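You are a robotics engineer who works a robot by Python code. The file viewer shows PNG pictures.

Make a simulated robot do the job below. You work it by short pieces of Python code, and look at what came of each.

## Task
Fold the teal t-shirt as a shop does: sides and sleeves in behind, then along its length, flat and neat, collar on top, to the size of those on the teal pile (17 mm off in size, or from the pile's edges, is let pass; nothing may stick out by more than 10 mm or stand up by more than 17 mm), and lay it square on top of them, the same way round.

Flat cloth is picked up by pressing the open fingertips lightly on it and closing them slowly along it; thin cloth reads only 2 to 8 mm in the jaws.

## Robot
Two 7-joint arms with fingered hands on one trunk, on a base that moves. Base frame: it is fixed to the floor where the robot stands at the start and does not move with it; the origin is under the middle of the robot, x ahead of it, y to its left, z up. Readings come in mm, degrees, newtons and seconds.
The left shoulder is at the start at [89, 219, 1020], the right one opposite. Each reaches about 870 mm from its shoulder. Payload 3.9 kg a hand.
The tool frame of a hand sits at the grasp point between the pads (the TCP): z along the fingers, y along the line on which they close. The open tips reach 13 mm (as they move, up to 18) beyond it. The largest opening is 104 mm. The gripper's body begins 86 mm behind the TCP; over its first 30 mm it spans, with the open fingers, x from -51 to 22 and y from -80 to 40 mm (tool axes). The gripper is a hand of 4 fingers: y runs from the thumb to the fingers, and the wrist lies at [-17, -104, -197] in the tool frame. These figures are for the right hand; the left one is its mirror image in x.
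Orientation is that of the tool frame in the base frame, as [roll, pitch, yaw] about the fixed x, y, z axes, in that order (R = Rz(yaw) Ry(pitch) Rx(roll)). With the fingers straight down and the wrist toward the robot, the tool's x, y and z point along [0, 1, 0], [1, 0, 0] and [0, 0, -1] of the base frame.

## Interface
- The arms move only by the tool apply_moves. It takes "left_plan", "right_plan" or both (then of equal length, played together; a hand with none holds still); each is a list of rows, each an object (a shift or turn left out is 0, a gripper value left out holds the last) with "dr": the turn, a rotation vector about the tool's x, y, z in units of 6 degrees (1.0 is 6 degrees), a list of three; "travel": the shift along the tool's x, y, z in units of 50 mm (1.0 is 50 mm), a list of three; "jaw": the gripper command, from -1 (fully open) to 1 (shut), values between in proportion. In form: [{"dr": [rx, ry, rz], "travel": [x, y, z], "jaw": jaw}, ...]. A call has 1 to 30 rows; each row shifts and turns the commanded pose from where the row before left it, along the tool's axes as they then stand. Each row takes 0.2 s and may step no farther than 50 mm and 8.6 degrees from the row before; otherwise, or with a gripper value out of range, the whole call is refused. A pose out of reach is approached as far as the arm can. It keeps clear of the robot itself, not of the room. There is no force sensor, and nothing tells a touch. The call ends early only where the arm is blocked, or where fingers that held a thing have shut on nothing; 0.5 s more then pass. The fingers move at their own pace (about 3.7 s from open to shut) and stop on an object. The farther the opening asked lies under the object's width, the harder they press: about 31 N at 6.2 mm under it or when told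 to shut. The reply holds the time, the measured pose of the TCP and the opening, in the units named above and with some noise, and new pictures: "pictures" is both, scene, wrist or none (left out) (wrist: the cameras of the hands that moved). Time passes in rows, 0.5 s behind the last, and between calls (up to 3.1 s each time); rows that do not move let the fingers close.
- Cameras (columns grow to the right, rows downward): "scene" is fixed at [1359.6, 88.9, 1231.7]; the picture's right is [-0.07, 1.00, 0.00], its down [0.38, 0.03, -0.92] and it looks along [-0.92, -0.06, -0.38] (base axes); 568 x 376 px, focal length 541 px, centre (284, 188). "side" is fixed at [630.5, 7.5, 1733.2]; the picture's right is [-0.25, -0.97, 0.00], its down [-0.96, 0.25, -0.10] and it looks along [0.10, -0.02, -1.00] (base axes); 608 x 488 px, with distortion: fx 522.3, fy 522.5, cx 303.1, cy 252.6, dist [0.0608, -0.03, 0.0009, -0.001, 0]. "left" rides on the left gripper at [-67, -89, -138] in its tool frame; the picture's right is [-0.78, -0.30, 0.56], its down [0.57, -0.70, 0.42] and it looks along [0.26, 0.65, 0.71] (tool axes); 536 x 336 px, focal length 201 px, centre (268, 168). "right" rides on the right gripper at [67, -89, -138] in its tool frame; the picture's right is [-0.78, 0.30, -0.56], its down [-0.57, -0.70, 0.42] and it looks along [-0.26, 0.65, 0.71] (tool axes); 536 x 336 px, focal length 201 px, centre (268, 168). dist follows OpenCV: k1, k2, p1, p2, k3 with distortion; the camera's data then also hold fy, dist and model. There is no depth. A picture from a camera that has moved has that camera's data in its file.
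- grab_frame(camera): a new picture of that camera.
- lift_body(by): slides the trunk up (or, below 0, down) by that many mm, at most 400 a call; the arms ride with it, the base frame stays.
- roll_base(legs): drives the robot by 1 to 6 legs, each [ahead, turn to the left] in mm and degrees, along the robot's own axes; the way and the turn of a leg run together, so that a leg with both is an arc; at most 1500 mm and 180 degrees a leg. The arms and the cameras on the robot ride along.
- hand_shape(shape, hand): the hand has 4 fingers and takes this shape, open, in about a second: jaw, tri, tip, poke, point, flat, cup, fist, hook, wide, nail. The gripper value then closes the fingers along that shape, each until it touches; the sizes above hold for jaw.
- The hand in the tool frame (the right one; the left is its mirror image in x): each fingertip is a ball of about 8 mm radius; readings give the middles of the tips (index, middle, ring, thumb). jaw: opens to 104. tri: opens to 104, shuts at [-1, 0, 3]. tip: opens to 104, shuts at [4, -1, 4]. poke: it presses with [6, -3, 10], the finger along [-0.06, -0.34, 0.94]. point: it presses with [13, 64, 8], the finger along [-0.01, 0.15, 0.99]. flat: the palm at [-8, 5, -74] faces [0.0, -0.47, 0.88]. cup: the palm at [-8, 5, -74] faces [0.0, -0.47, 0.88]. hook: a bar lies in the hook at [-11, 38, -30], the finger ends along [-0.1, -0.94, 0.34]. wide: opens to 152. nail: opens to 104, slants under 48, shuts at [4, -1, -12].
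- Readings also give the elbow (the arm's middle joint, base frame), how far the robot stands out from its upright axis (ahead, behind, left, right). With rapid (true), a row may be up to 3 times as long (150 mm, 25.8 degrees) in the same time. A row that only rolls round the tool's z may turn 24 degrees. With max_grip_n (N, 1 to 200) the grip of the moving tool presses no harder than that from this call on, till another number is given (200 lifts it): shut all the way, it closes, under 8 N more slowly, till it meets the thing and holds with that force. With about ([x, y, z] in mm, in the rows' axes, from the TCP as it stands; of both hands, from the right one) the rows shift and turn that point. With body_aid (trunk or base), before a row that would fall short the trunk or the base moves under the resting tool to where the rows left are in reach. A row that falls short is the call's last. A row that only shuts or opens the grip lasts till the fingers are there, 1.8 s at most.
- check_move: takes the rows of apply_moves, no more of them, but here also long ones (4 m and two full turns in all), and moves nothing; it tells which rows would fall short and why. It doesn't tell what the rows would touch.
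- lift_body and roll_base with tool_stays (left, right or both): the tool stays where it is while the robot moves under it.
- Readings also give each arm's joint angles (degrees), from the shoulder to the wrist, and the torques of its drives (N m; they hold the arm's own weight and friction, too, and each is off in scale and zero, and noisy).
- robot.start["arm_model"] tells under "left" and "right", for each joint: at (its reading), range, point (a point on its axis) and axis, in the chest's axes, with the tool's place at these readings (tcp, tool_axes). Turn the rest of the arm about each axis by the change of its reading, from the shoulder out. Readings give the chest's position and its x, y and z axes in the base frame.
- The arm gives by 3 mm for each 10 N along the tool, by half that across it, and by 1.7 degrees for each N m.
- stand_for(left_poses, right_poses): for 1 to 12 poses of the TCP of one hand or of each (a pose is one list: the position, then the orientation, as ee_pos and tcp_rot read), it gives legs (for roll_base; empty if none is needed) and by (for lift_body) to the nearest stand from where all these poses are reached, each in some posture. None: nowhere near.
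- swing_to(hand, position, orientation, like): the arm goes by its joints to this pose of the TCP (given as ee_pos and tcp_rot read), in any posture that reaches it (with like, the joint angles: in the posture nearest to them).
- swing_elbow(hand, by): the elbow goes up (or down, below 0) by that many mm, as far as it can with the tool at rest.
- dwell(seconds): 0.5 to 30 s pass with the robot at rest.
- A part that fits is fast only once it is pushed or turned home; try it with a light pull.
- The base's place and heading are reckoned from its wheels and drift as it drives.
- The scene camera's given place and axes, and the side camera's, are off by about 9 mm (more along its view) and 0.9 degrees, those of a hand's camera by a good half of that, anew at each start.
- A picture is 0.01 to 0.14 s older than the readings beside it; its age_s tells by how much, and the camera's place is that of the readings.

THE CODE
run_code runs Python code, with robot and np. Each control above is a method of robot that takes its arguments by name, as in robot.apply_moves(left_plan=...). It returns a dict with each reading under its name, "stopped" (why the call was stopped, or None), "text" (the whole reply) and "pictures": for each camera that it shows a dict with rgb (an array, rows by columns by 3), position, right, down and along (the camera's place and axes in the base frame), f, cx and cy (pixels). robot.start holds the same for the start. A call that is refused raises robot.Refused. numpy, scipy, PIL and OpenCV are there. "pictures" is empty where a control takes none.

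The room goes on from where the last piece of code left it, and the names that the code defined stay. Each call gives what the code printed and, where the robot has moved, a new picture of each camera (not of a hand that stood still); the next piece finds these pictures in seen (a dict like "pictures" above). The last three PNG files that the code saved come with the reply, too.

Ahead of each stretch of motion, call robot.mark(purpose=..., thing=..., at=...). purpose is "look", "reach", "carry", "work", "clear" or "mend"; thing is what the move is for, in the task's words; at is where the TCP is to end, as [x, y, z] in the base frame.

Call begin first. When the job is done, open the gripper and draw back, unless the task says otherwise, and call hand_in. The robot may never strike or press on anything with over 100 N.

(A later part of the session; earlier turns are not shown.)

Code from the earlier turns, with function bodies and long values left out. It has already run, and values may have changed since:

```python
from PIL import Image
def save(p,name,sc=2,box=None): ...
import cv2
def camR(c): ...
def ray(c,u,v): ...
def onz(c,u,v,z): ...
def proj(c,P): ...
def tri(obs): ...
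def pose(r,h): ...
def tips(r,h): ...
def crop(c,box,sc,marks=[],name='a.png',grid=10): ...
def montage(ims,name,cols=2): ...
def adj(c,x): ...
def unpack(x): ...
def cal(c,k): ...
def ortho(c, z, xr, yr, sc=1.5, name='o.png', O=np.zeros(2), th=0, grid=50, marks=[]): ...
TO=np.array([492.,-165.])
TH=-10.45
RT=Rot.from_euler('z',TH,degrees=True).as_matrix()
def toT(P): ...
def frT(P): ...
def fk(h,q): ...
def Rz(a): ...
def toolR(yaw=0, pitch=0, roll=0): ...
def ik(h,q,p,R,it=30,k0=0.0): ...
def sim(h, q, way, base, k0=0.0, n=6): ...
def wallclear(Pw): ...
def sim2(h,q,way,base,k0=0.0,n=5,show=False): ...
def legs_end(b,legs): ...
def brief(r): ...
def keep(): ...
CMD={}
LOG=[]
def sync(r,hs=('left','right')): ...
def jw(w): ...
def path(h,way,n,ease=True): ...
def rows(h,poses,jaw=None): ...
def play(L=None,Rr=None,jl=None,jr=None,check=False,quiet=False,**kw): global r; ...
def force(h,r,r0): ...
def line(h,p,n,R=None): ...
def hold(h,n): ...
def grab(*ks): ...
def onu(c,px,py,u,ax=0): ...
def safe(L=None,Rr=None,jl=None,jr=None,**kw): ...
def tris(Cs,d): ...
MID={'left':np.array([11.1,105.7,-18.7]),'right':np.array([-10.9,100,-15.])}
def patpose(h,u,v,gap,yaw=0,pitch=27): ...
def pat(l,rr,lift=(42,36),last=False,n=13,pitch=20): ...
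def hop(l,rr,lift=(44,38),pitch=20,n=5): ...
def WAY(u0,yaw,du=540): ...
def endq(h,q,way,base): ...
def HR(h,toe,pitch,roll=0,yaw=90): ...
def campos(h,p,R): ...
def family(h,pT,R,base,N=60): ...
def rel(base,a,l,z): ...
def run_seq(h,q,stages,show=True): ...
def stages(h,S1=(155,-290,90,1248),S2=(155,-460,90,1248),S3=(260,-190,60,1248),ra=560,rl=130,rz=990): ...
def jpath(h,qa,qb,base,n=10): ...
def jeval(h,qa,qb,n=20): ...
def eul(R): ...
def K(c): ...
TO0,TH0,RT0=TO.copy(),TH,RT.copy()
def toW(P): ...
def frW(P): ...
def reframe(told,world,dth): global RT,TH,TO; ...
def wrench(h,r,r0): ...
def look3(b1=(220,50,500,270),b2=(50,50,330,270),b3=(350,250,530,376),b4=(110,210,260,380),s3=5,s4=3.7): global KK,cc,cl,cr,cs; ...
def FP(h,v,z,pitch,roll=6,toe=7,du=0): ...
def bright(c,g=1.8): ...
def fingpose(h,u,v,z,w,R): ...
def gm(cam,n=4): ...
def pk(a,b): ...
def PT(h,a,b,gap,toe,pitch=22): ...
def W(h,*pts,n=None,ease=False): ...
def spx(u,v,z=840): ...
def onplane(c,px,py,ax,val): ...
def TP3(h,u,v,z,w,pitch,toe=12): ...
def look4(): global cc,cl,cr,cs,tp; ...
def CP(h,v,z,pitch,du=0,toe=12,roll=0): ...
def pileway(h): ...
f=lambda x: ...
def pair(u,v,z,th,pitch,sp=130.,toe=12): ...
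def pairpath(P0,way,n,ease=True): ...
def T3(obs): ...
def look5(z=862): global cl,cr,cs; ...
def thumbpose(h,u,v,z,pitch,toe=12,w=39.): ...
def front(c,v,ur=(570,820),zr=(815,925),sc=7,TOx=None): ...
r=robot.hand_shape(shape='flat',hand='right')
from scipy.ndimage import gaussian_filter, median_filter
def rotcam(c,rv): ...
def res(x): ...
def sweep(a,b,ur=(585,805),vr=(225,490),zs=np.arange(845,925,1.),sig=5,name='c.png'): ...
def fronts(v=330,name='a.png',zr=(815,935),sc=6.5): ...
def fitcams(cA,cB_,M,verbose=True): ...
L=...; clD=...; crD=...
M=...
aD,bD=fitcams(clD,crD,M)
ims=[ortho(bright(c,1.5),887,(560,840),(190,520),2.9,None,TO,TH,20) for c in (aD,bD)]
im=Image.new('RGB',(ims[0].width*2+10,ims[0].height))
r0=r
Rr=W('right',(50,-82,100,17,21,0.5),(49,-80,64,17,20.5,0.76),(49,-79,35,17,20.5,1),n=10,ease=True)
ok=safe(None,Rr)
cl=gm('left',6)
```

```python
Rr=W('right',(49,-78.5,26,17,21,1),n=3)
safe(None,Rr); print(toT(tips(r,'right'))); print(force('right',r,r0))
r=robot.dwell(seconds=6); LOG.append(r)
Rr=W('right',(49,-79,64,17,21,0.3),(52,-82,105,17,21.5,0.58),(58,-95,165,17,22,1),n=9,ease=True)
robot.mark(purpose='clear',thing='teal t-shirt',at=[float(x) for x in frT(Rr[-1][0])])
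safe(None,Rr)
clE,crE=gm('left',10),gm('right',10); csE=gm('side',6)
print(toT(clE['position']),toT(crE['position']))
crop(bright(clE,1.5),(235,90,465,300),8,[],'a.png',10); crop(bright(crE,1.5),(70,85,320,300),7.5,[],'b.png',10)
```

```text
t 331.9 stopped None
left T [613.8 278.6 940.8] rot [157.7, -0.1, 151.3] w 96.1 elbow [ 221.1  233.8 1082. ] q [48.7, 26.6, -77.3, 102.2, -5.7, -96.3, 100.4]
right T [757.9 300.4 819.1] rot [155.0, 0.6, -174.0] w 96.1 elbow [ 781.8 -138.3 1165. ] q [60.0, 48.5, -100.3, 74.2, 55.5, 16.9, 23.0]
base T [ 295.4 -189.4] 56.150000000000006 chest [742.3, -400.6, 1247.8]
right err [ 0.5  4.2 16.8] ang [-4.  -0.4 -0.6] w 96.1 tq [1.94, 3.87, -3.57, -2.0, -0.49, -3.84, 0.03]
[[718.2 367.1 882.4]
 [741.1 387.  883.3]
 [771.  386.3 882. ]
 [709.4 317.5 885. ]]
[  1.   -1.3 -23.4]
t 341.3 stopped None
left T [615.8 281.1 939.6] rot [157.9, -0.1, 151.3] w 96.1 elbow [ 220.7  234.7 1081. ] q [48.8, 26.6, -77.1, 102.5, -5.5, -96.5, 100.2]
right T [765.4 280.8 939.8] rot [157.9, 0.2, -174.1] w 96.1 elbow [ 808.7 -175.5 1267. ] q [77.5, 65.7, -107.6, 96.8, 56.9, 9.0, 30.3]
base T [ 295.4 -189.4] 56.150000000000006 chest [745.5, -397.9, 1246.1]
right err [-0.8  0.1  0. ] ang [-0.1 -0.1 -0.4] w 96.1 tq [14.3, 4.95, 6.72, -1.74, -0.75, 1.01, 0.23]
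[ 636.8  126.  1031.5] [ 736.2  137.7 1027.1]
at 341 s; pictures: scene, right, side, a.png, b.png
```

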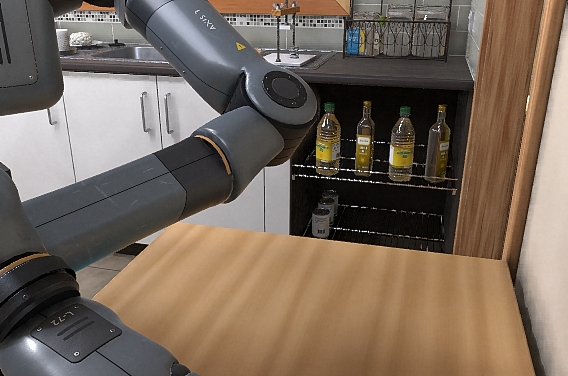

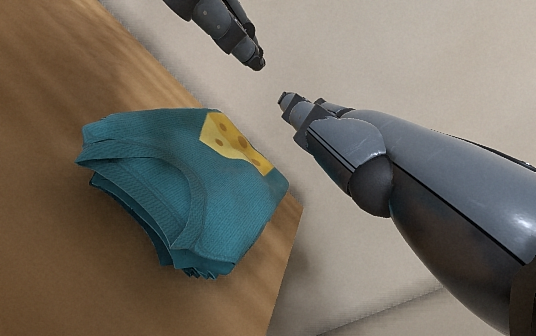

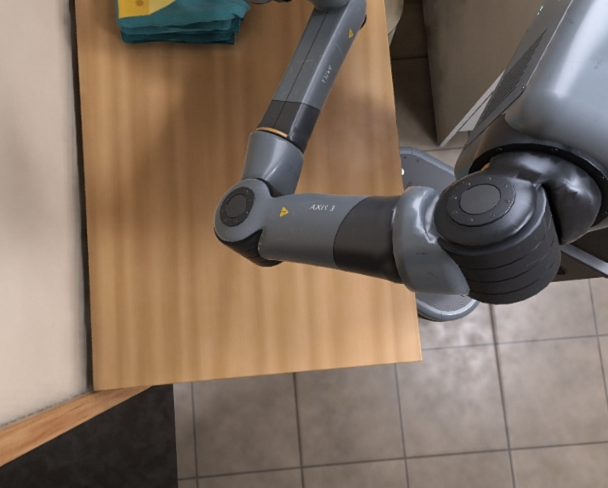

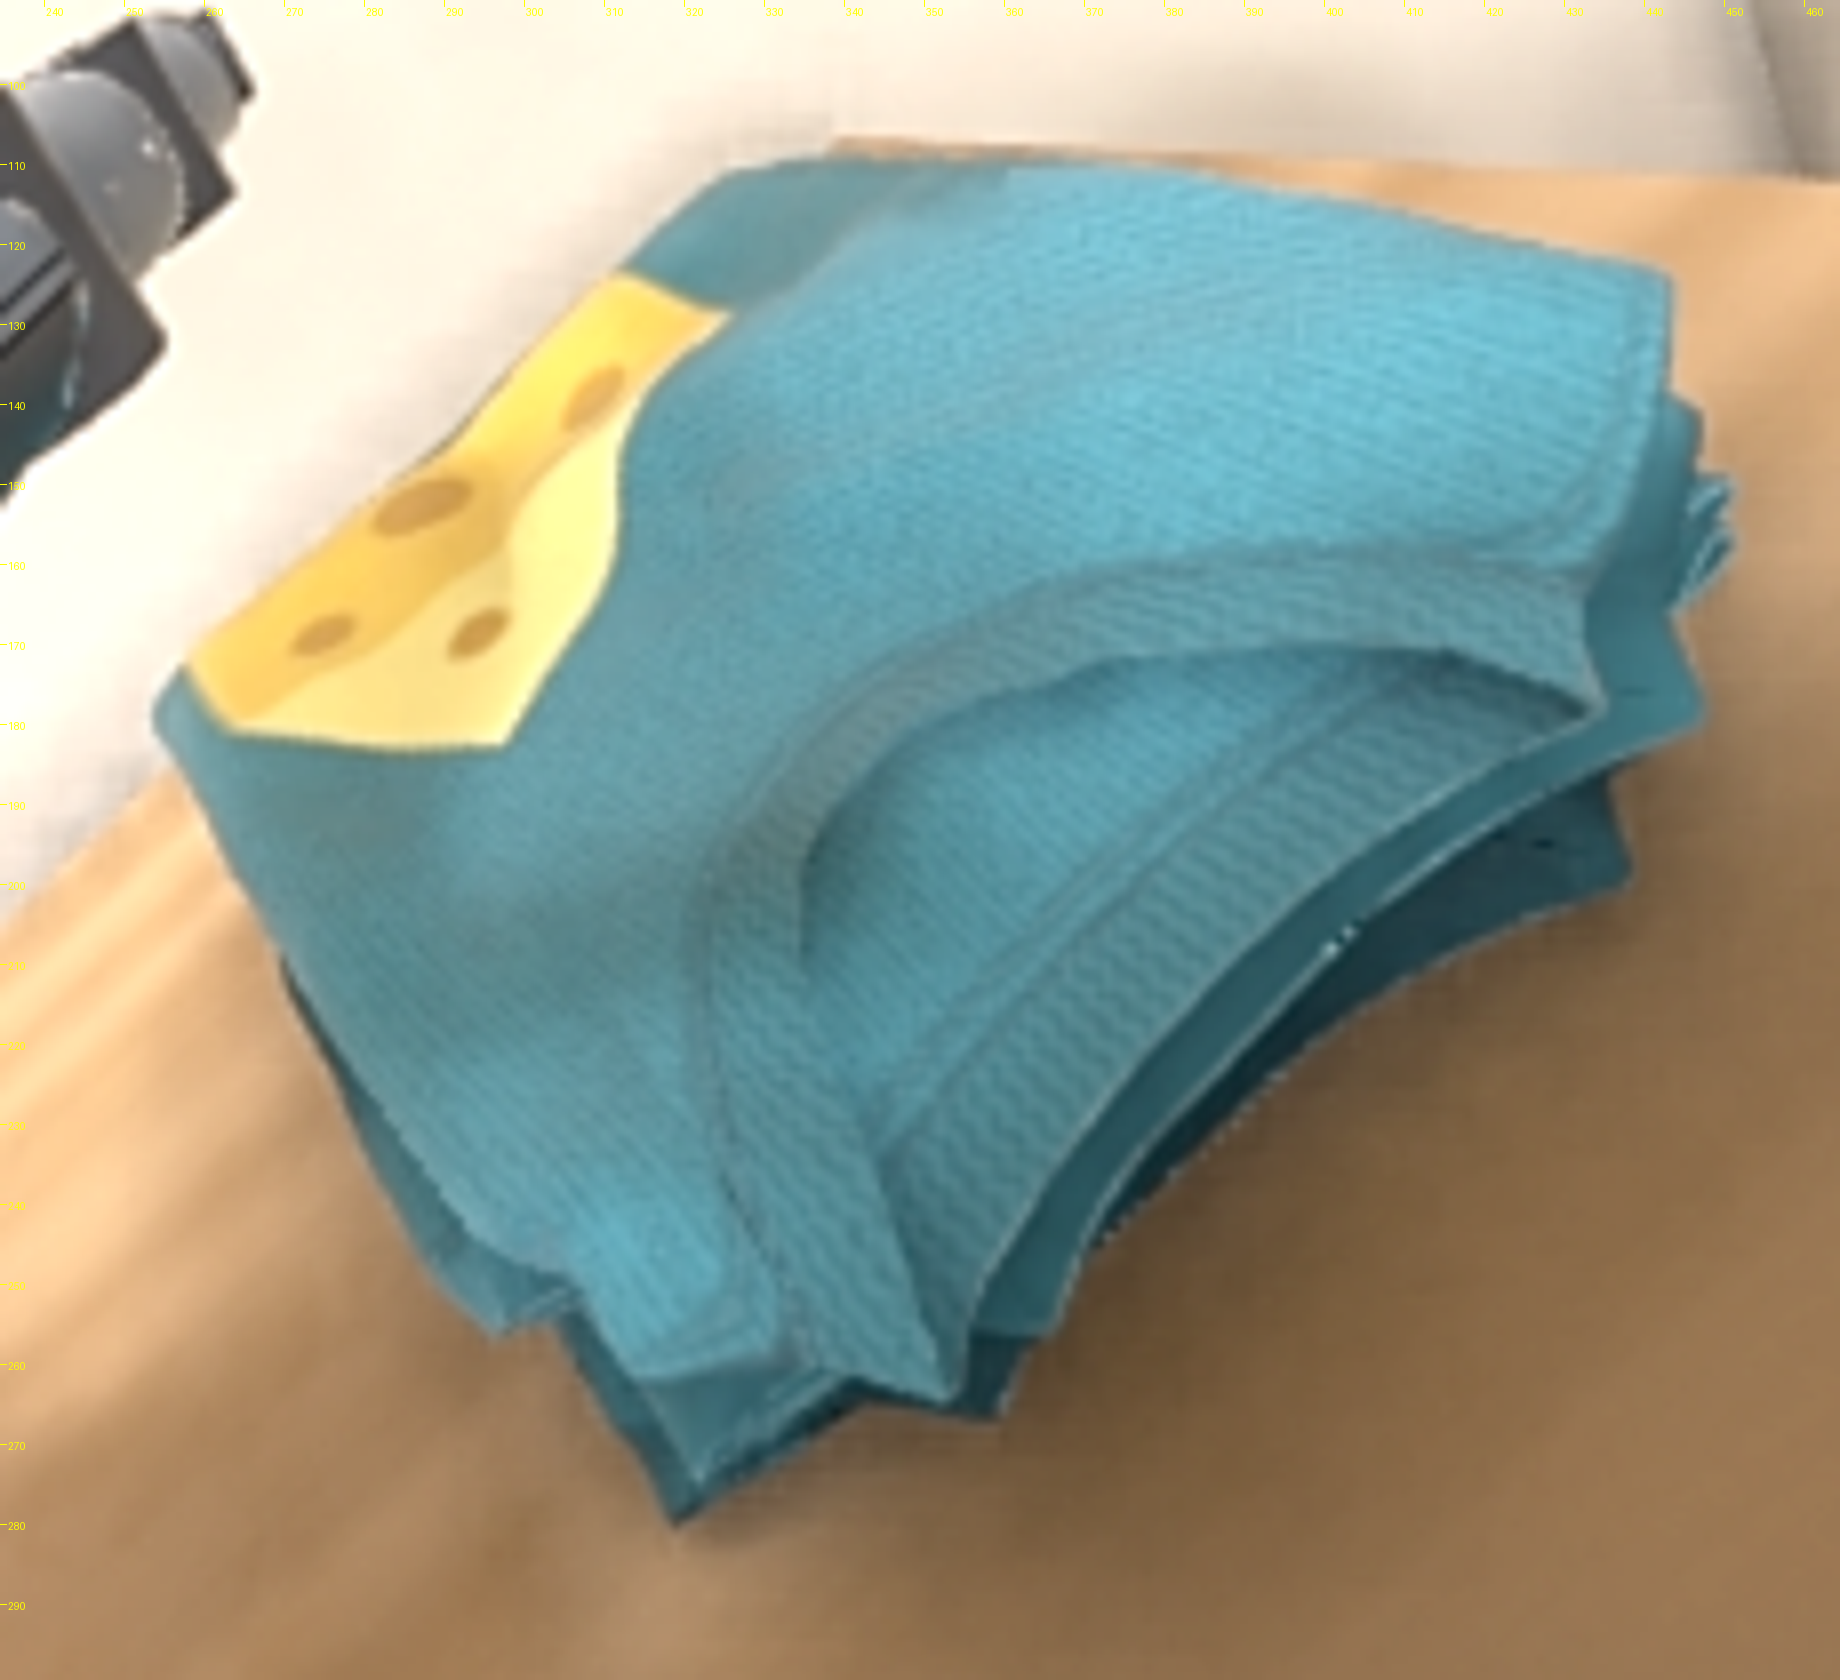

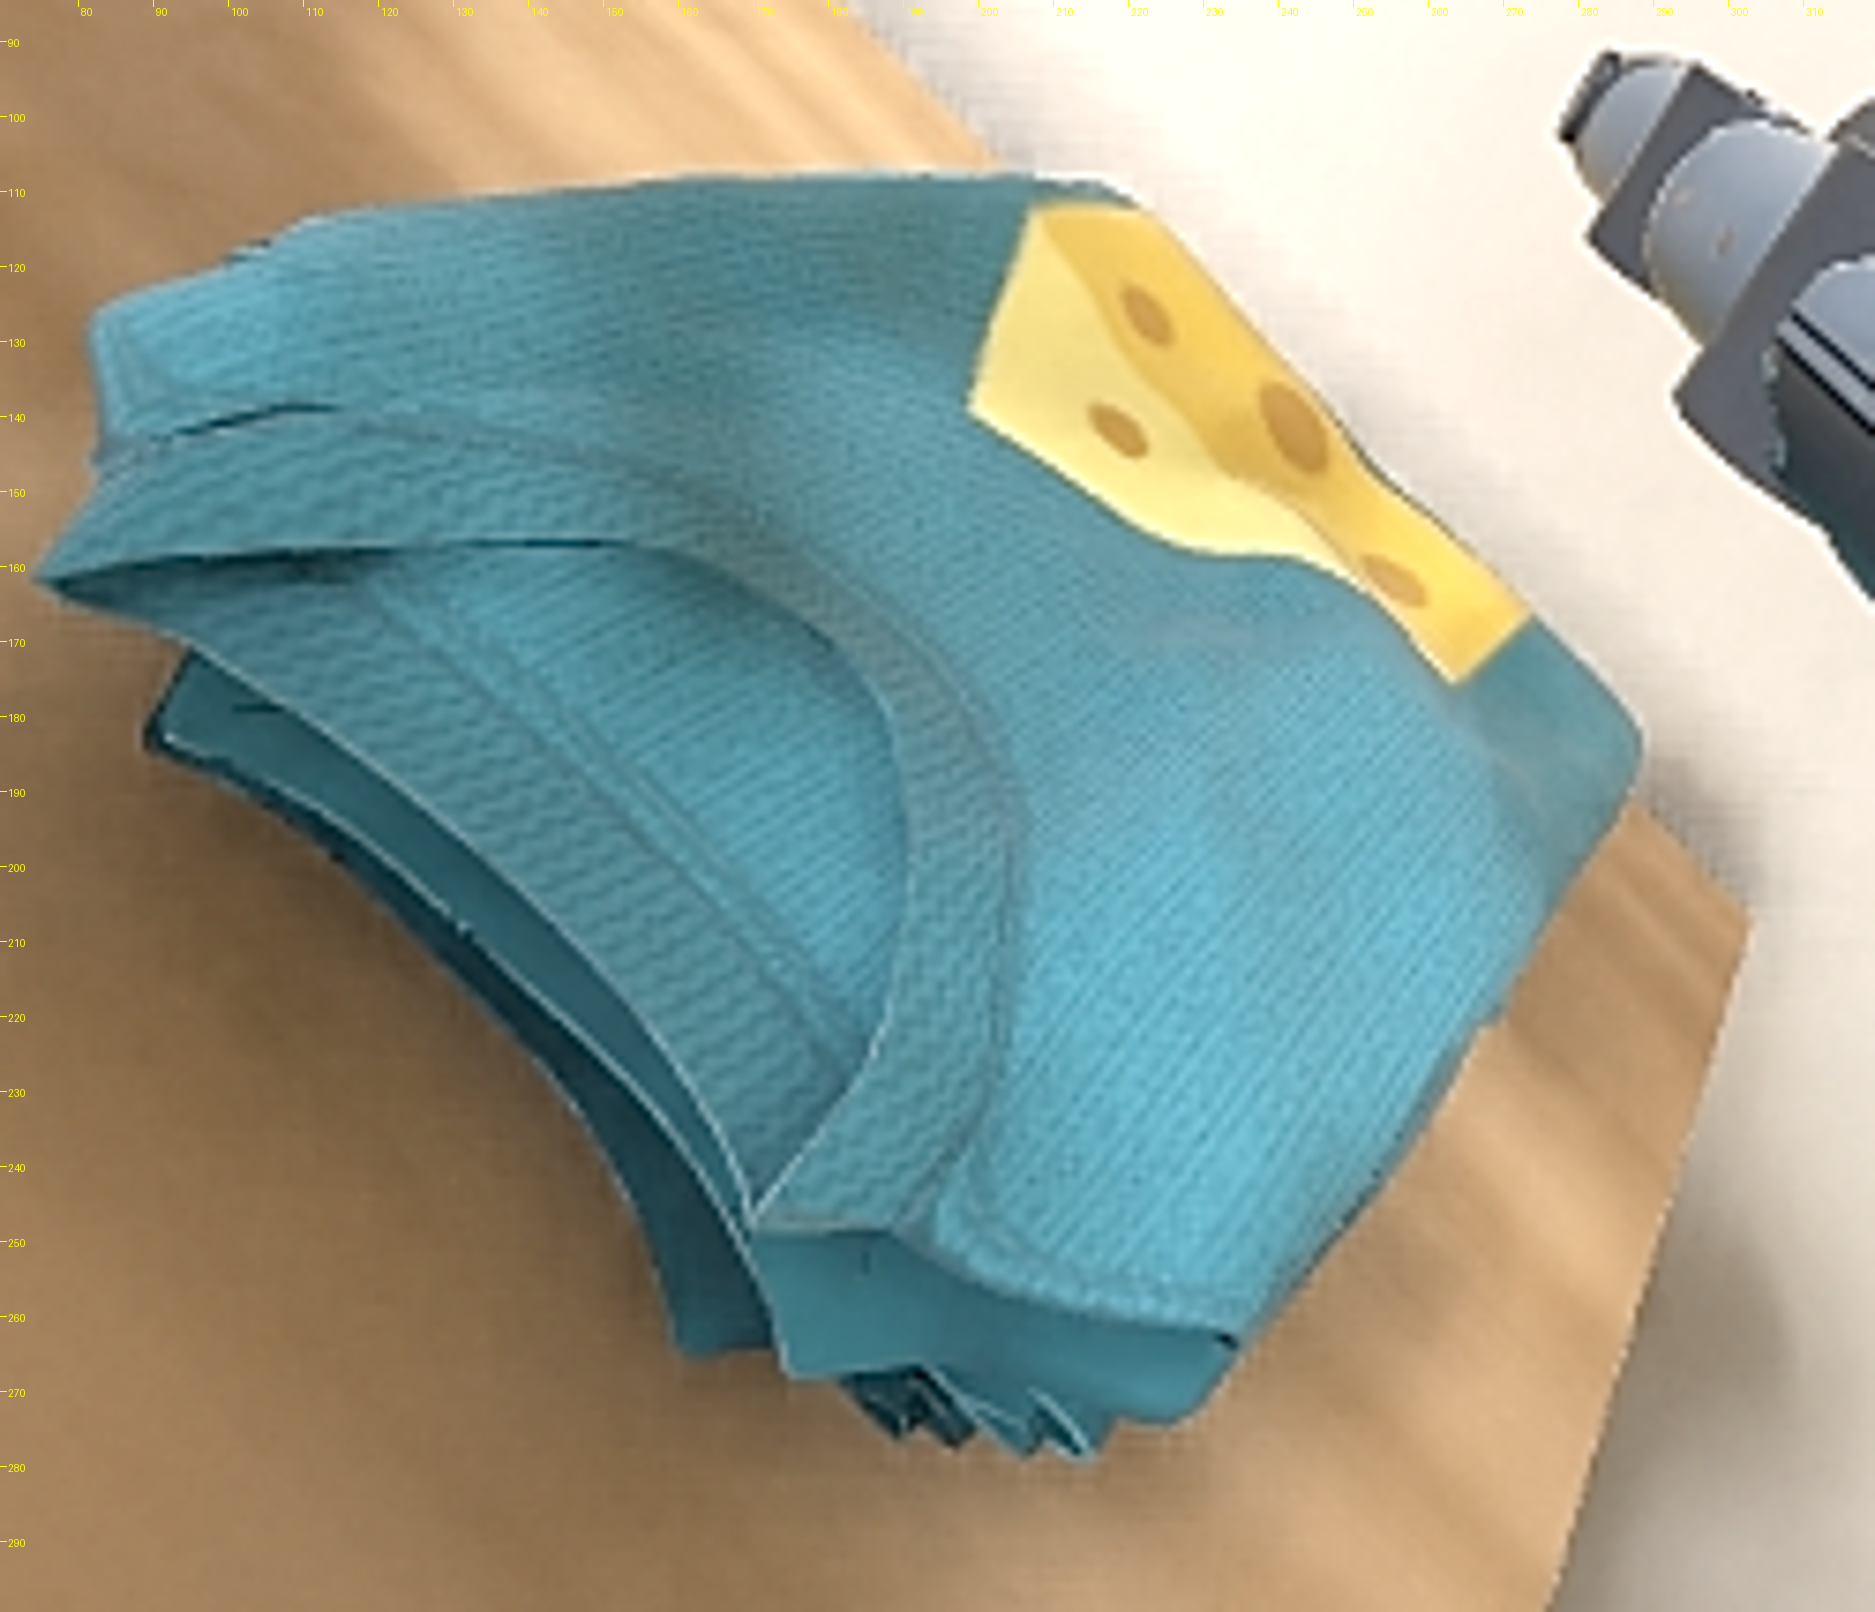

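```python
M=[('hole a',(275,168.8),(222.4,126.6)),('hole b',(287.3,153),(242.1,141.3)),('hole c',(308.7,139.3),(255.4,161.8)),('hole d',(294.2,168.6),(218.7,141.7)),('tip',(297.8,182.5),(198.5,139.2)),('cor',(326,128.8),(263.3,176)),
('neck L',(353.2,264.7),(73.8,161.7)),('neck R',(435.3,178.3),(169.6,248.5)),('pile neck L',(366.2,256),(90.7,183.2)),('pile neck R',(447.8,179.5),(174.4,268.2)),('low neck R',(438.3,199.7),(160.3,265)),('sh L',(314,261.5),(81.3,126.5)),('sh R',(443.3,123.7),(235,262)),('table corner',(338.8,106.5),(303.2,206)),('pile hem L',(322.4,275),(81,146))]
aE,bE=fitcams(clE,crE,M)
hm3=sweep(aE,bE,zs=np.arange(868,915,1.),sig=6)
ims=[ortho(bright(c,1.5),887,(560,840),(190,520),2.9,None,TO,TH,20) for c in (aE,bE)]
im=Image.new('RGB',(ims[0].width*2+10,ims[0].height)); im.paste(ims[0],(0,0)); im.paste(ims[1],(ims[0].width+10,0)); im.save('b.png')
im=Image.new('RGB',(1620,1120)); im.paste(crop(bright(csE,1.4),(90,0,270,60),9,[],None,10),(0,0)); im.paste(ortho(bright(csE,1.4),870,(560,680),(180,520),4.7,None,TO0,TH0,20),(0,545)); im.save('a.png')
```

```text
[ 0.7 -0.3 -0.  -0.3 -1.   0.8]
hole a [642.9 425.8 886.6] (array([643.3, 419.6, 890.4]), [array([0.5, 0.5]), array([ 0.5, -0.6])])
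hole b [678.1 446.  882.8] (array([677.6, 439.4, 887.3]), [array([0.3, 0.3]), array([ 0.3, -0.3])])
hole c [719.  432.1 879.9] (array([717.8, 426.5, 884.7]), [array([0.2, 0.2]), array([ 0.2, -0.2])])
hole d [663.4 389.5 882.6] (array([663.4, 385.8, 885.7]), [array([0.3, 0.3]), array([ 0.4, -0.4])])
tip [651.1 354.  884.2] (array([651.4, 351.9, 886.2]), [array([0.1, 0.1]), array([ 0.2, -0.1])])
cor [744.  406.6 884.9] (array([742.5, 402.3, 889.4]), [array([0.1, 0.1]), array([ 0.1, -0.1])])
neck L [631.9 231.2 872.7] (array([632.4, 232.4, 870.8]), [array([-0.3, -0.3]), array([-0.4,  0.2])])
neck R [728.1 234.3 874.3] (array([729.3, 235.7, 873.9]), [array([-0.7, -0.4]), array([-0.5,  0.6])])
pile neck L [644.8 238.5 857.2] (array([645.5, 239.8, 855.3]), [array([0.1, 0.1]), array([ 0.2, -0.1])])
pile neck R [741.6 238.  855.4] (array([743.2, 239.9, 854.8]), [array([-0.2, -0.1]), array([-0.1,  0.1])])
low neck R [731.1 244.6 833.2] (array([732.9, 246.8, 831.9]), [array([-0., -0.]), array([-0.,  0.])])
sh L [609.1 248.8 883.9] (array([609.5, 249.3, 882.6]), [array([0.3, 0.3]), array([ 0.5, -0.3])])
sh R [773.9 255.4 888.2] (array([774.6, 256.6, 889.2]), [array([-1. , -0.5]), array([-0.7,  0.8])])
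table corner [872.  585.4 810.6] (array([864. , 570.1, 822.9]), [array([0.1, 0.1]), array([ 0.1, -0.1])])
pile hem L [602.3 259.5 850.5] (array([602.5, 260.8, 848.1]), [array([-0.1, -0.1]), array([-0.2,  0.1])])
at 341 s; pictures: c.png, b.png, a.png
```

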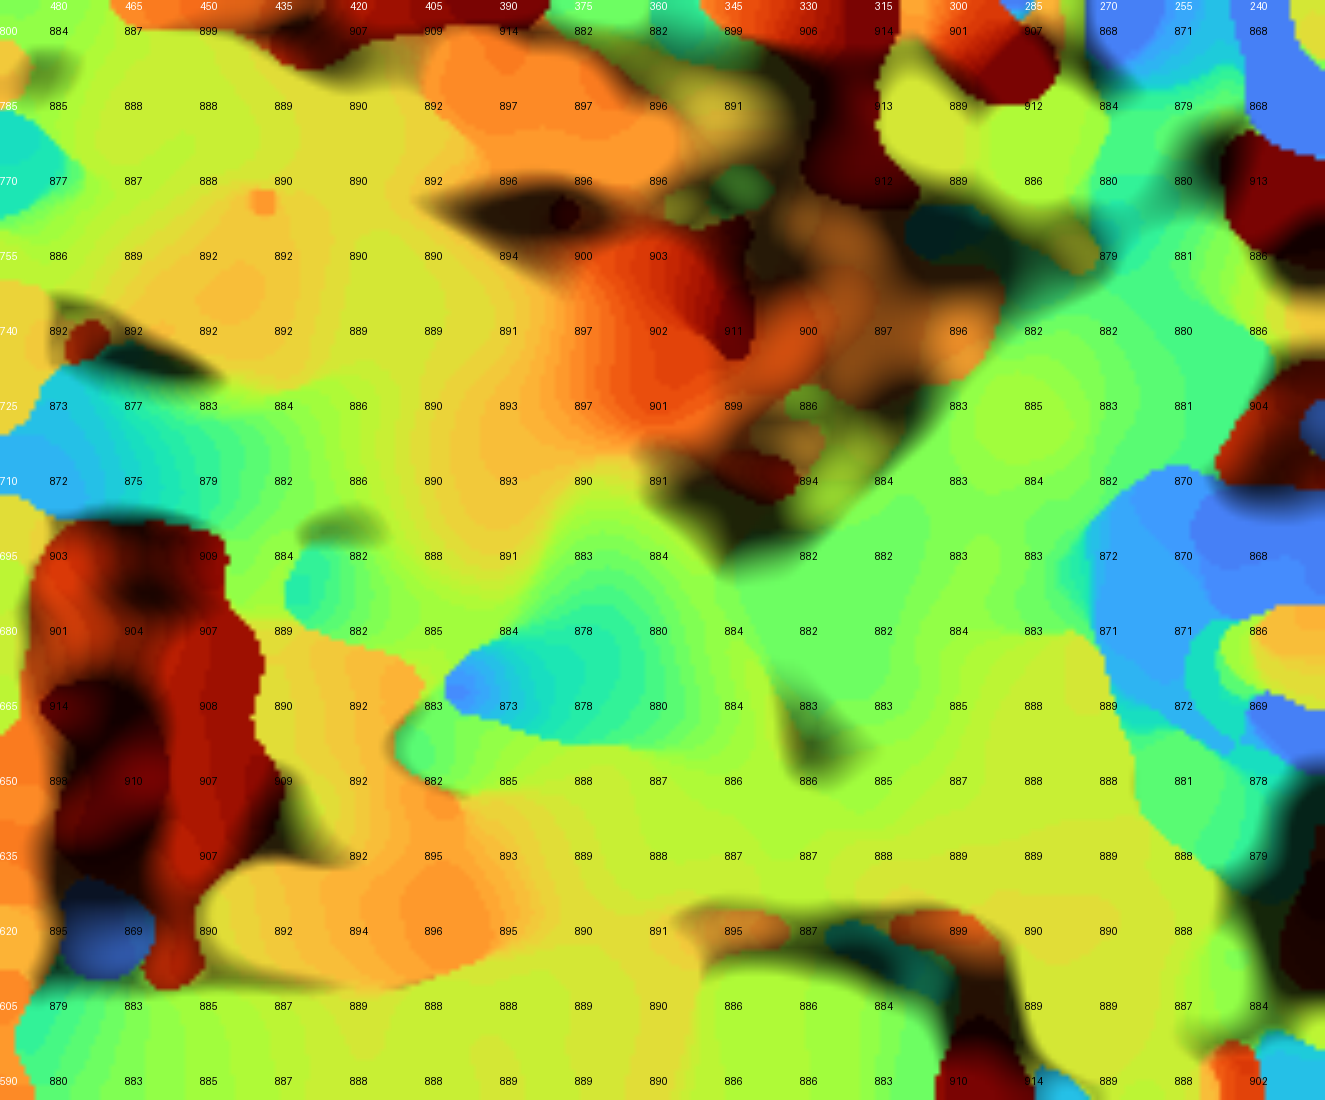

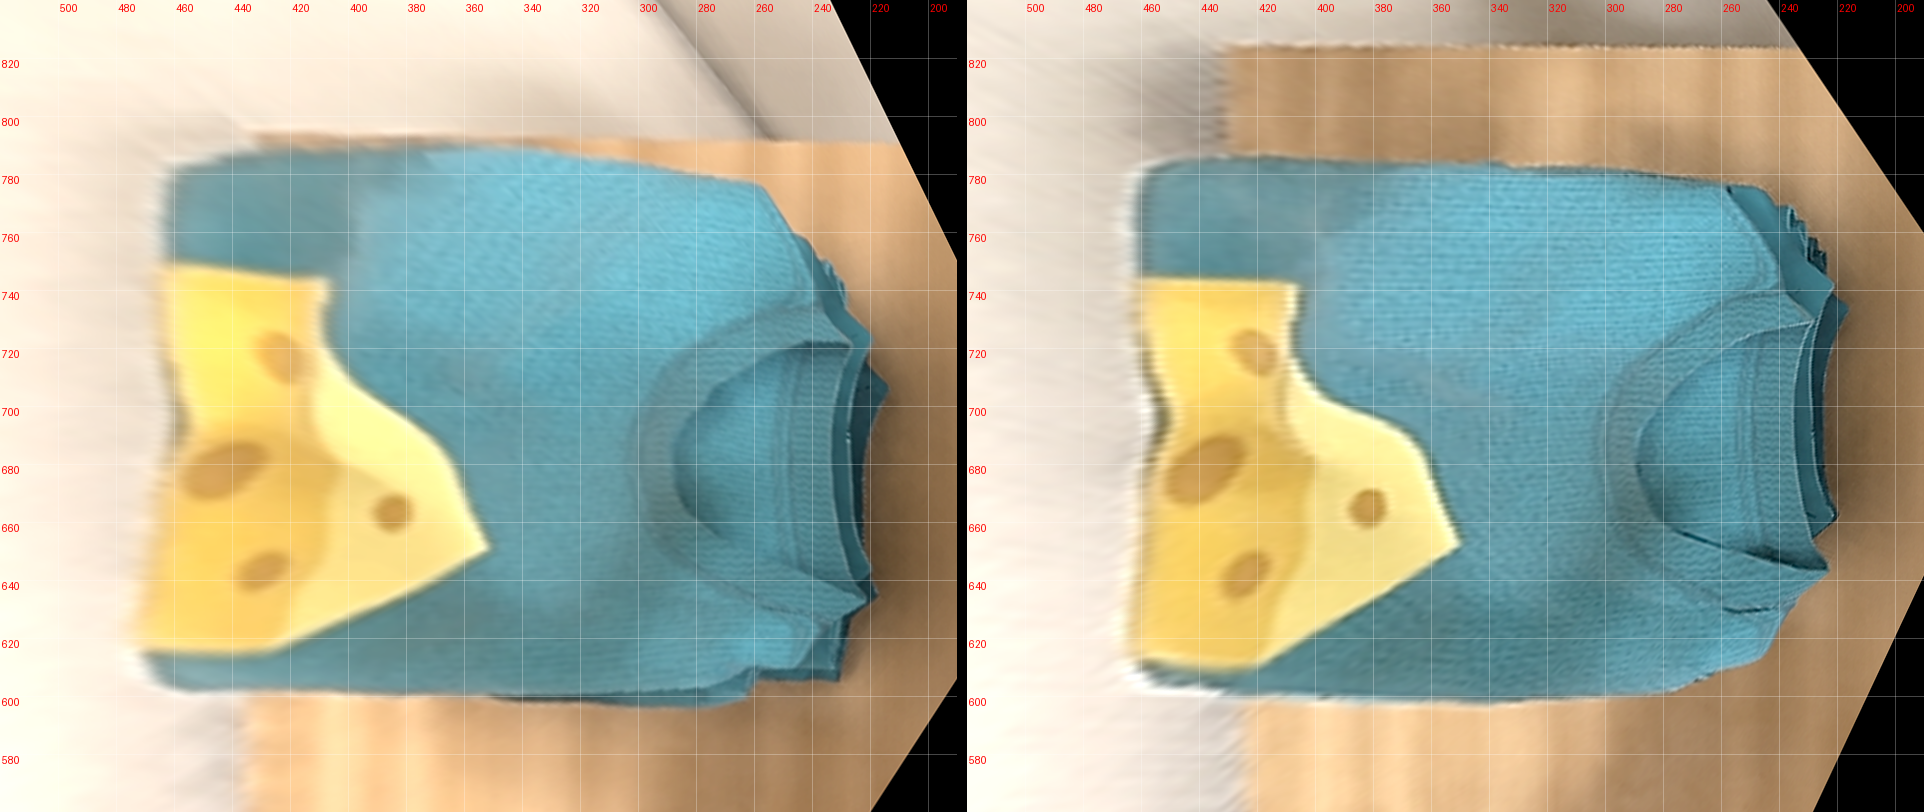

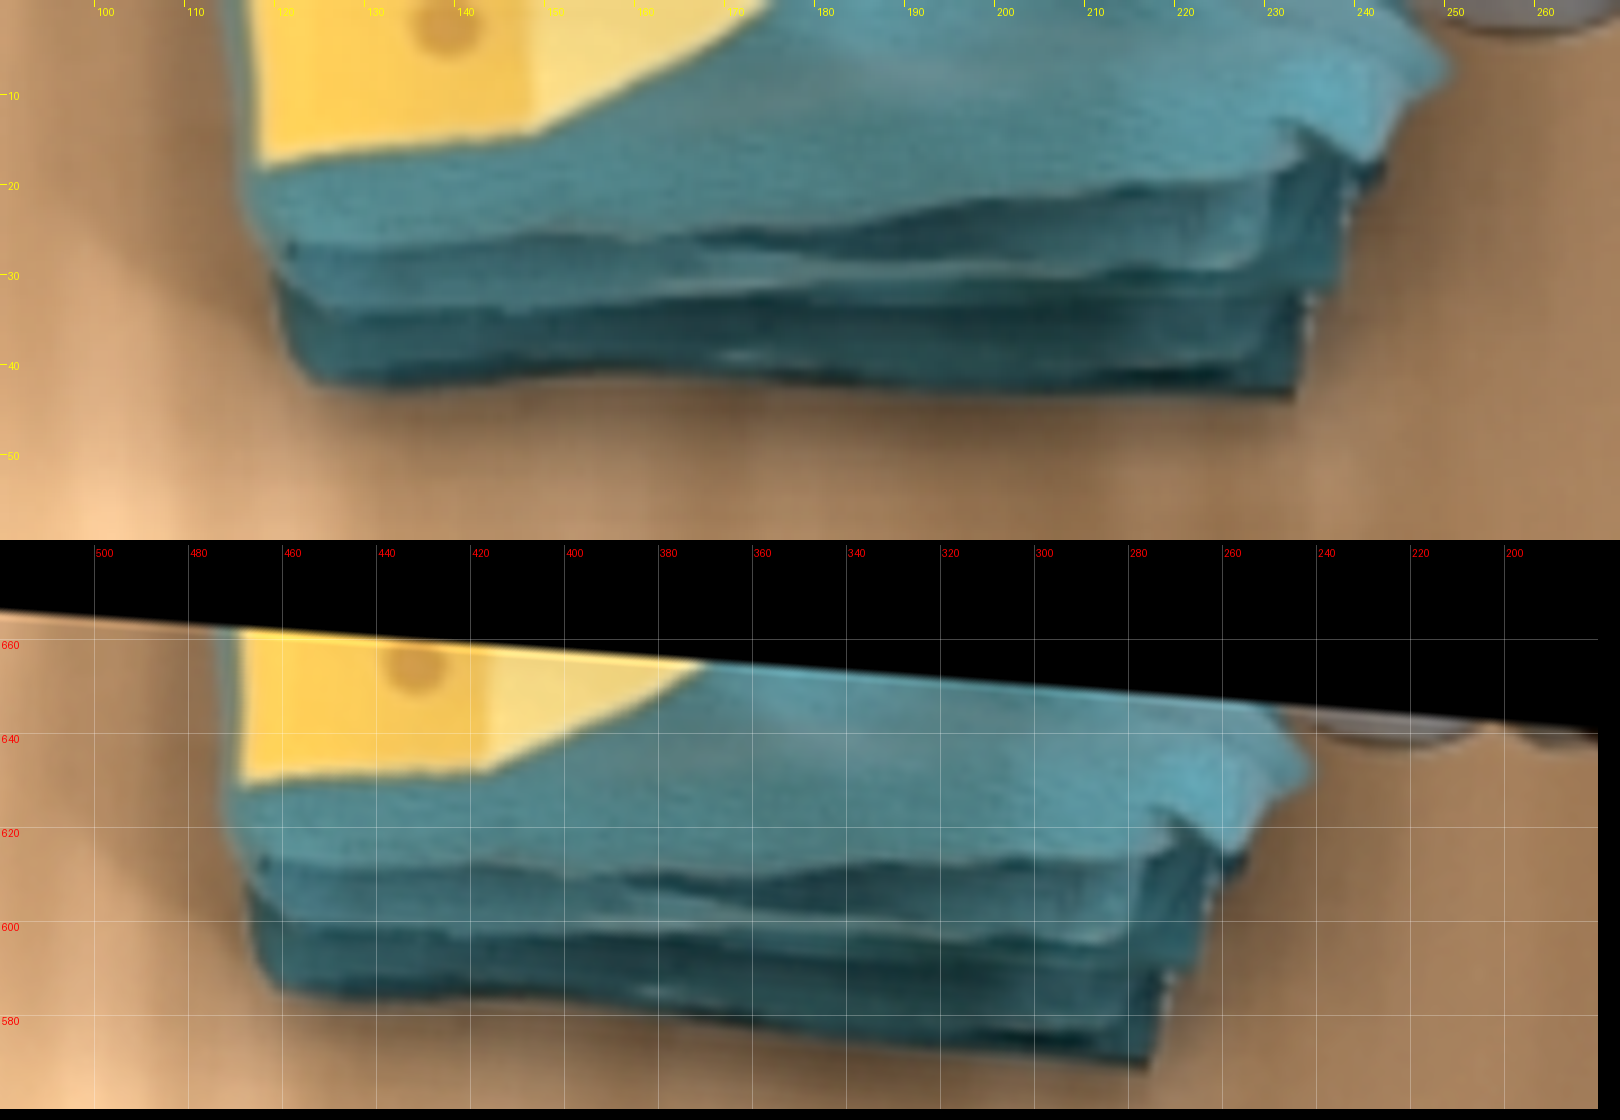

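```python
def gmf(cam,n=24):
    ps=[grab(cam)[0] for _ in range(n)]; d=dict(ps[-1]); d['rgb']=np.mean([p['rgb'].astype('f4') for p in ps],0); return d['rgb']
gl,gr=gmf('left')[...,1:].mean(2).astype('f4'),gmf('right')[...,1:].mean(2).astype('f4')
def patch(c,g,u,v,z,su,sv,dv=0,R_=11,st=0.5):
    a=np.arange(-R_,R_+.01,st); A,B=np.meshgrid(a,a,indexing='ij')
    P=np.stack([u+A,v+B+dv,z+su*A+sv*B],-1).reshape(-1,3)@RT.T+np.r_[TO,0]; px=np.array(proj(c,P))
    return cv2.remap(g,px[:,0].reshape(A.shape).astype('f4'),px[:,1].reshape(A.shape).astype('f4'),cv2.INTER_CUBIC)
hl=np.log(gl); hl=(gaussian_filter(hl,0.5)-gaussian_filter(hl,2.2)).astype('f4'); hr=np.log(gr); hr=(gaussian_filter(hr,0.8)-gaussian_filter(hr,2.4)).astype('f4')
a_=np.arange(-11,11.01,0.5); wgt=np.exp(-(a_[:,None]**2+a_[None]**2)/2/7**2)
def ncc(x,y):
    x=x-(x*wgt).sum()/wgt.sum(); y=y-(y*wgt).sum()/wgt.sum(); return (x*y*wgt).sum()/np.sqrt((x*x*wgt).sum()*(y*y*wgt).sum())
import time; t0=time.time()
def best(u,v,zs=np.arange(876,912,0.75)):
    out=[]
    for su in (-.25,0,.25):
        for sv in (-.2,0,.2):
            for z in zs:
                x=patch(aE,hl,u,v,z,su,sv)
                for dv in (-1,0,1): out.append((ncc(x,patch(bE,hr,u,v,z,su,sv,dv)),z,su,sv,dv))
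    out.sort(reverse=True); b=out[0]; s2=next(o for o in out if abs(o[1]-b[1])>2.5); return b,s2
for u in (760,745,730,715):
    for v in (375,360,345,330,315,300):
        b,s2=best(u,v); print(u,v,'z %.1f ncc %.2f slope %s %s dv %s | next z %.1f %.2f'%(b[1],b[0],b[2],b[3],b[4],s2[1],s2[0]))
        if time.time()-t0>100: break
print(time.time()-t0)
```

```text
code156:8: RuntimeWarning: divide by zero encountered in log
  hl=np.log(gl); hl=(gaussian_filter(hl,0.5)-gaussian_filter(hl,2.2)).astype('f4'); hr=np.log(gr); hr=(gaussian_filter(hr,0.8)-gaussian_filter(hr,2.4)).astype('f4')
code156:8: RuntimeWarning: invalid value encountered in subtract
  hl=np.log(gl); hl=(gaussian_filter(hl,0.5)-gaussian_filter(hl,2.2)).astype('f4'); hr=np.log(gr); hr=(gaussian_filter(hr,0.8)-gaussian_filter(hr,2.4)).astype('f4')
760 375 z 901.5 ncc 0.48 slope 0.25 -0.2 dv 1 | next z 882.0 0.26
760 360 z 895.5 ncc 0.60 slope 0.25 0 dv -1 | next z 903.0 0.57
760 345 z 906.8 ncc 0.51 slope 0.25 -0.2 dv 0 | next z 903.8 0.42
760 330 z 900.0 ncc 0.42 slope 0 0.2 dv 1 | next z 911.2 0.40
760 315 z 897.8 ncc 0.60 slope 0 0.2 dv 1 | next z 911.2 0.25
760 300 z 895.5 ncc 0.46 slope 0 0 dv 1 | next z 898.5 0.31
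745 375 z 894.8 ncc 0.68 slope -0.25 -0.2 dv -1 | next z 898.5 0.63
745 360 z 905.2 ncc 0.82 slope -0.25 -0.2 dv 1 | next z 902.2 0.75
745 345 z 910.5 ncc 0.68 slope -0.25 0 dv 1 | next z 907.5 0.62
745 330 z 900.0 ncc 0.59 slope 0 0.2 dv 1 | next z 888.0 0.27
745 315 z 897.0 ncc 0.57 slope 0 0.2 dv 1 | next z 894.0 0.40
745 300 z 896.2 ncc 0.57 slope 0 0 dv 1 | next z 899.2 0.31
730 375 z 898.5 ncc 0.90 slope -0.25 -0.2 dv 0 | next z 894.8 0.81
730 360 z 905.2 ncc 0.74 slope -0.25 -0.2 dv 1 | next z 909.0 0.74
730 345 z 910.5 ncc 0.72 slope 0 0.2 dv 1 | next z 900.0 0.53
730 330 z 898.5 ncc 0.36 slope 0.25 0.2 dv 0 | next z 885.0 0.33
730 315 z 897.0 ncc 0.54 slope 0 0 dv 1 | next z 890.2 0.28
730 300 z 894.8 ncc 0.54 slope 0.25 0.2 dv 1 | next z 900.0 0.39
715 375 z 894.0 ncc 0.87 slope 0.25 0.2 dv -1 | next z 897.0 0.79
715 360 z 894.0 ncc 0.57 slope 0.25 -0.2 dv 1 | next z 888.8 0.52
715 345 z 894.8 ncc 0.43 slope 0.25 0.2 dv 0 | next z 899.2 0.37
715 330 z 894.8 ncc 0.46 slope 0 0 dv 0 | next z 910.5 0.37
715 315 z 890.2 ncc 0.44 slope 0.25 -0.2 dv 0 | next z 887.2 0.39
715 300 z 885.8 ncc 0.75 slope 0.25 0 dv 1 | next z 882.8 0.70
14.811674356460571
at 341 s; pictures: none, as the robot has not moved
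```

```python
for (al,ar,b,toe,pit) in [(-135,115,-265,10,22),(-150,120,-250,12,22),(-170,120,-230,12,24)]:
    L=W('left',((-60+al)/2,b+55,150,(17+toe)/2,22,0.55),(al,b,48,toe,pit,1),n=12,ease=True)
    Rr=W('right',((58+ar)/2,b+55,150,(17+toe)/2,22,0.55),(ar,b,48,toe,pit,1),n=12,ease=True)
    print(np.round(campos('left',*L[-1])),np.round(campos('right',*Rr[-1])))
    for h,p in (('left',L),('right',Rr)): sim2(h,np.array(r[h+'_joint angles']),[p[5],p[-1]],(295.4,-189.4,56.15,1247),0,6,True)
    play(L,Rr,check=True)
```

```text
[595. -34. 917.] [769. -34. 917.]
left [587.2 172.9 927. ] err 0 q [  40.   18.  -81.  107.  -17. -112.  102.] elbow [ 230.  181. 1033.] wrist [ 530.   11. 1070.]
left [552.1 109.5 822.6] err 0 q [  29.   12.  -92.   96.  -25. -111.  114.] elbow [213. 126. 994.] wrist [506. -56. 966.]
right [786.8 172.9 927.2] err 0 q [ 61.  83. -95. 112.  60.   6.  18.] elbow [ 814. -282. 1263.] wrist [ 844.   11. 1070.]
right [812.  109.4 822.8] err 0 q [ 41.  80. -87. 105.  64.  13.   4.] elbow [ 807. -306. 1209.] wrist [858. -56. 966.]
max step {'left_plan': (26, np.float64(0.8)), 'right_plan': (26, np.float64(0.8))}
every row is in reach
left fingertips at the last pose, as now bent (base frame): [[1102.0, -93.0, 880.0], [1081.0, -71.0, 880.0], [1051.0, -71.0, 879.0], [1108.0, -143.0, 887.0]]
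right fingertips at the last pose, as now bent (base frame): [[1299.0, -132.0, 881.0], [1326.0, -122.0, 880.0], [1354.0, -132.0, 882.0], [1273.0, -177.0, 887.0]]
[572. -21. 917.] [783. -21. 917.]
left [579.1 187.6 927. ] err 0 q [  40.   21.  -81.  110.  -16. -110.  102.] elbow [ 217.  192. 1039.] wrist [ 519.   27. 1070.]
left [533.9 124.7 822.6] err 0 q [  29.   18.  -92.  101.  -26. -109.  114.] elbow [190. 143. 999.] wrist [482. -39. 966.]
right [790.5 187.6 927.2] err 0 q [  67.   80. -102.  109.   58.    9.   22.] elbow [ 817. -262. 1269.] wrist [ 850.   27. 1070.]
right [820.2 124.6 822.8] err 0 q [ 51.  77. -99. 100.  62.  18.  10.] elbow [ 813. -276. 1219.] wrist [872. -39. 966.]
max step {'left_plan': (27, np.float64(0.6)), 'right_plan': (26, np.float64(0.6))}
every row is in reach
left fingertips at the last pose, as now bent (base frame): [[1090.0, -76.0, 880.0], [1069.0, -54.0, 880.0], [1039.0, -52.0, 879.0], [1094.0, -126.0, 887.0]]
right fingertips at the last pose, as now bent (base frame): [[1307.0, -120.0, 881.0], [1334.0, -108.0, 880.0], [1362.0, -117.0, 881.0], [1283.0, -165.0, 887.0]]
[551.  -2. 909.] [783.  -2. 909.]
left [570.  206.7 927. ] err 0 q [  40.   25.  -81.  111.  -15. -108.  102.] elbow [ 203.  203. 1046.] wrist [ 510.   46. 1070.]
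left [514.4 146.7 819.4] err 0 q [  28.   23.  -92.  103.  -28. -107.  114.] elbow [ 168.  155. 1003.] wrist [461. -21. 956.]
right [790.5 206.7 927.2] err 0 q [  69.   77. -102.  106.   58.    8.   23.] elbow [ 818. -245. 1265.] wrist [ 850.   46. 1070.]
right [819.8 146.6 819.6] err 0 q [ 51.  73. -98.  96.  62.  20.  10.] elbow [ 812. -263. 1206.] wrist [873. -21. 957.]
max step {'left_plan': (28, np.float64(0.7)), 'right_plan': (26, np.float64(0.7))}
every row is in reach
left fingertips at the last pose, as now bent (base frame): [[1074.0, -52.0, 880.0], [1053.0, -30.0, 880.0], [1023.0, -29.0, 879.0], [1078.0, -103.0, 885.0]]
right fingertips at the last pose, as now bent (base frame): [[1311.0, -100.0, 880.0], [1338.0, -88.0, 880.0], [1366.0, -97.0, 881.0], [1286.0, -145.0, 886.0]]
at 341 s; pictures: scene, side
```

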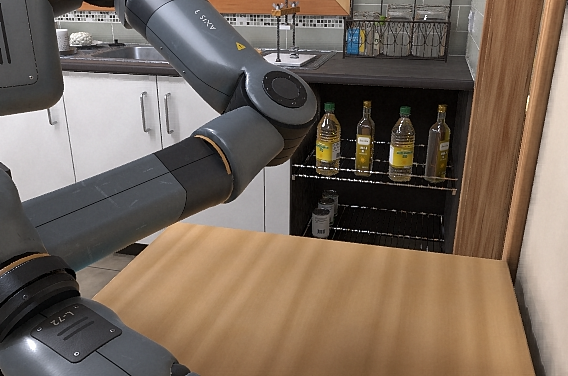

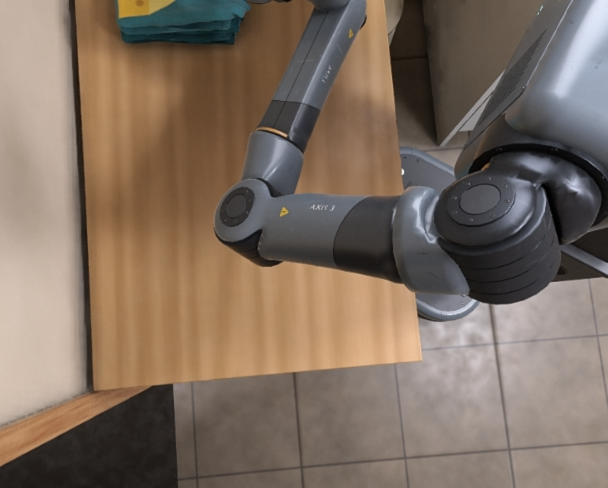

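```python
al,ar,b,toe,pit=-155,128,-255,12,22
L=W('left',((-60+al)/2,b+55,145,(17+toe)/2,22,0.58),(al,b,48,toe,pit,1),n=11,ease=True)
Rr=W('right',((58+ar)/2,b+55,145,(17+toe)/2,22,0.58),(ar,b,48,toe,pit,1),n=11,ease=True)
print([np.round(p+R@MID['right']) for p,R in Rr]); print([np.round(p+R@MID['left']) for p,R in L])
robot.mark(purpose='clear',thing='teal t-shirt',at=[float(x) for x in frT(Rr[-1][0])])
safe(L,Rr)
clF,crF=gm('left',12),gm('right',12); cl,cr=clF,crF
print(toT(cl['position']),toT(cr['position']))
a=front(bright(cl,1.2),350,ur=(560,860),zr=(800,930),sc=6); b=front(bright(cr,1.2),350,ur=(530,830),zr=(800,930),sc=6); im=Image.new('RGB',(a.width,a.height*2+6)); im.paste(a,(0,0)); im.paste(b,(0,a.height+6)); im.save('a.png')
a=front(bright(cl,1.2),241,ur=(560,860),zr=(800,930),sc=6); b=front(bright(cr,1.2),241,ur=(530,830),zr=(800,930),sc=6); im=Image.new('RGB',(a.width,a.height*2+6)); im.paste(a,(0,0)); im.paste(b,(0,a.height+6)); im.save('b.png')
```

```text
[array([753., 360., 996.]), array([757., 345., 995.]), array([762., 327., 993.]), array([768., 307., 990.]), array([776., 288., 984.]), array([783., 269., 978.]), array([792., 253., 966.]), array([800., 238., 944.]), array([808., 226., 919.]), array([815., 217., 896.]), array([820., 211., 880.])]
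[array([628., 360., 996.]), array([623., 345., 995.]), array([616., 327., 993.]), array([607., 307., 990.]), array([597., 288., 984.]), array([587., 269., 978.]), array([575., 253., 966.]), array([564., 238., 944.]), array([553., 226., 919.]), array([544., 217., 896.]), array([537., 211., 880.])]
t 344.2 stopped None
left T [529.2 119.6 822.8] rot [157.9, 0.1, 156.4] w 96.1 elbow [ 203.3  163.9 1011.9] q [33.9, 17.9, -97.2, 102.1, -20.0, -111.8, 119.2]
right T [828.4 120.8 822.6] rot [158.0, 0.0, -179.2] w 96.1 elbow [ 810.9 -272.1 1224.1] q [53.0, 77.5, -102.2, 98.0, 58.4, 21.2, 13.6]
base T [ 295.4 -189.4] 56.25 chest [745.4, -397.7, 1247.7]
left err [ 0.2 -0.1  0.2] ang [-0.1 -0.1  0.1] w 96.1 tq [7.76, -1.51, 4.49, 6.09, -1.28, -0.3, 0.0]
right err [ 0.2  1.1 -0.2] ang [-0.   0.1 -0.2] w 96.1 tq [10.18, 8.3, 5.56, -0.03, -0.54, 0.94, 0.14]
[562.9 -32.7 915. ] [787.  -19.1 910.6]
at 344 s; pictures: scene, right, left, side, a.png, b.png
```

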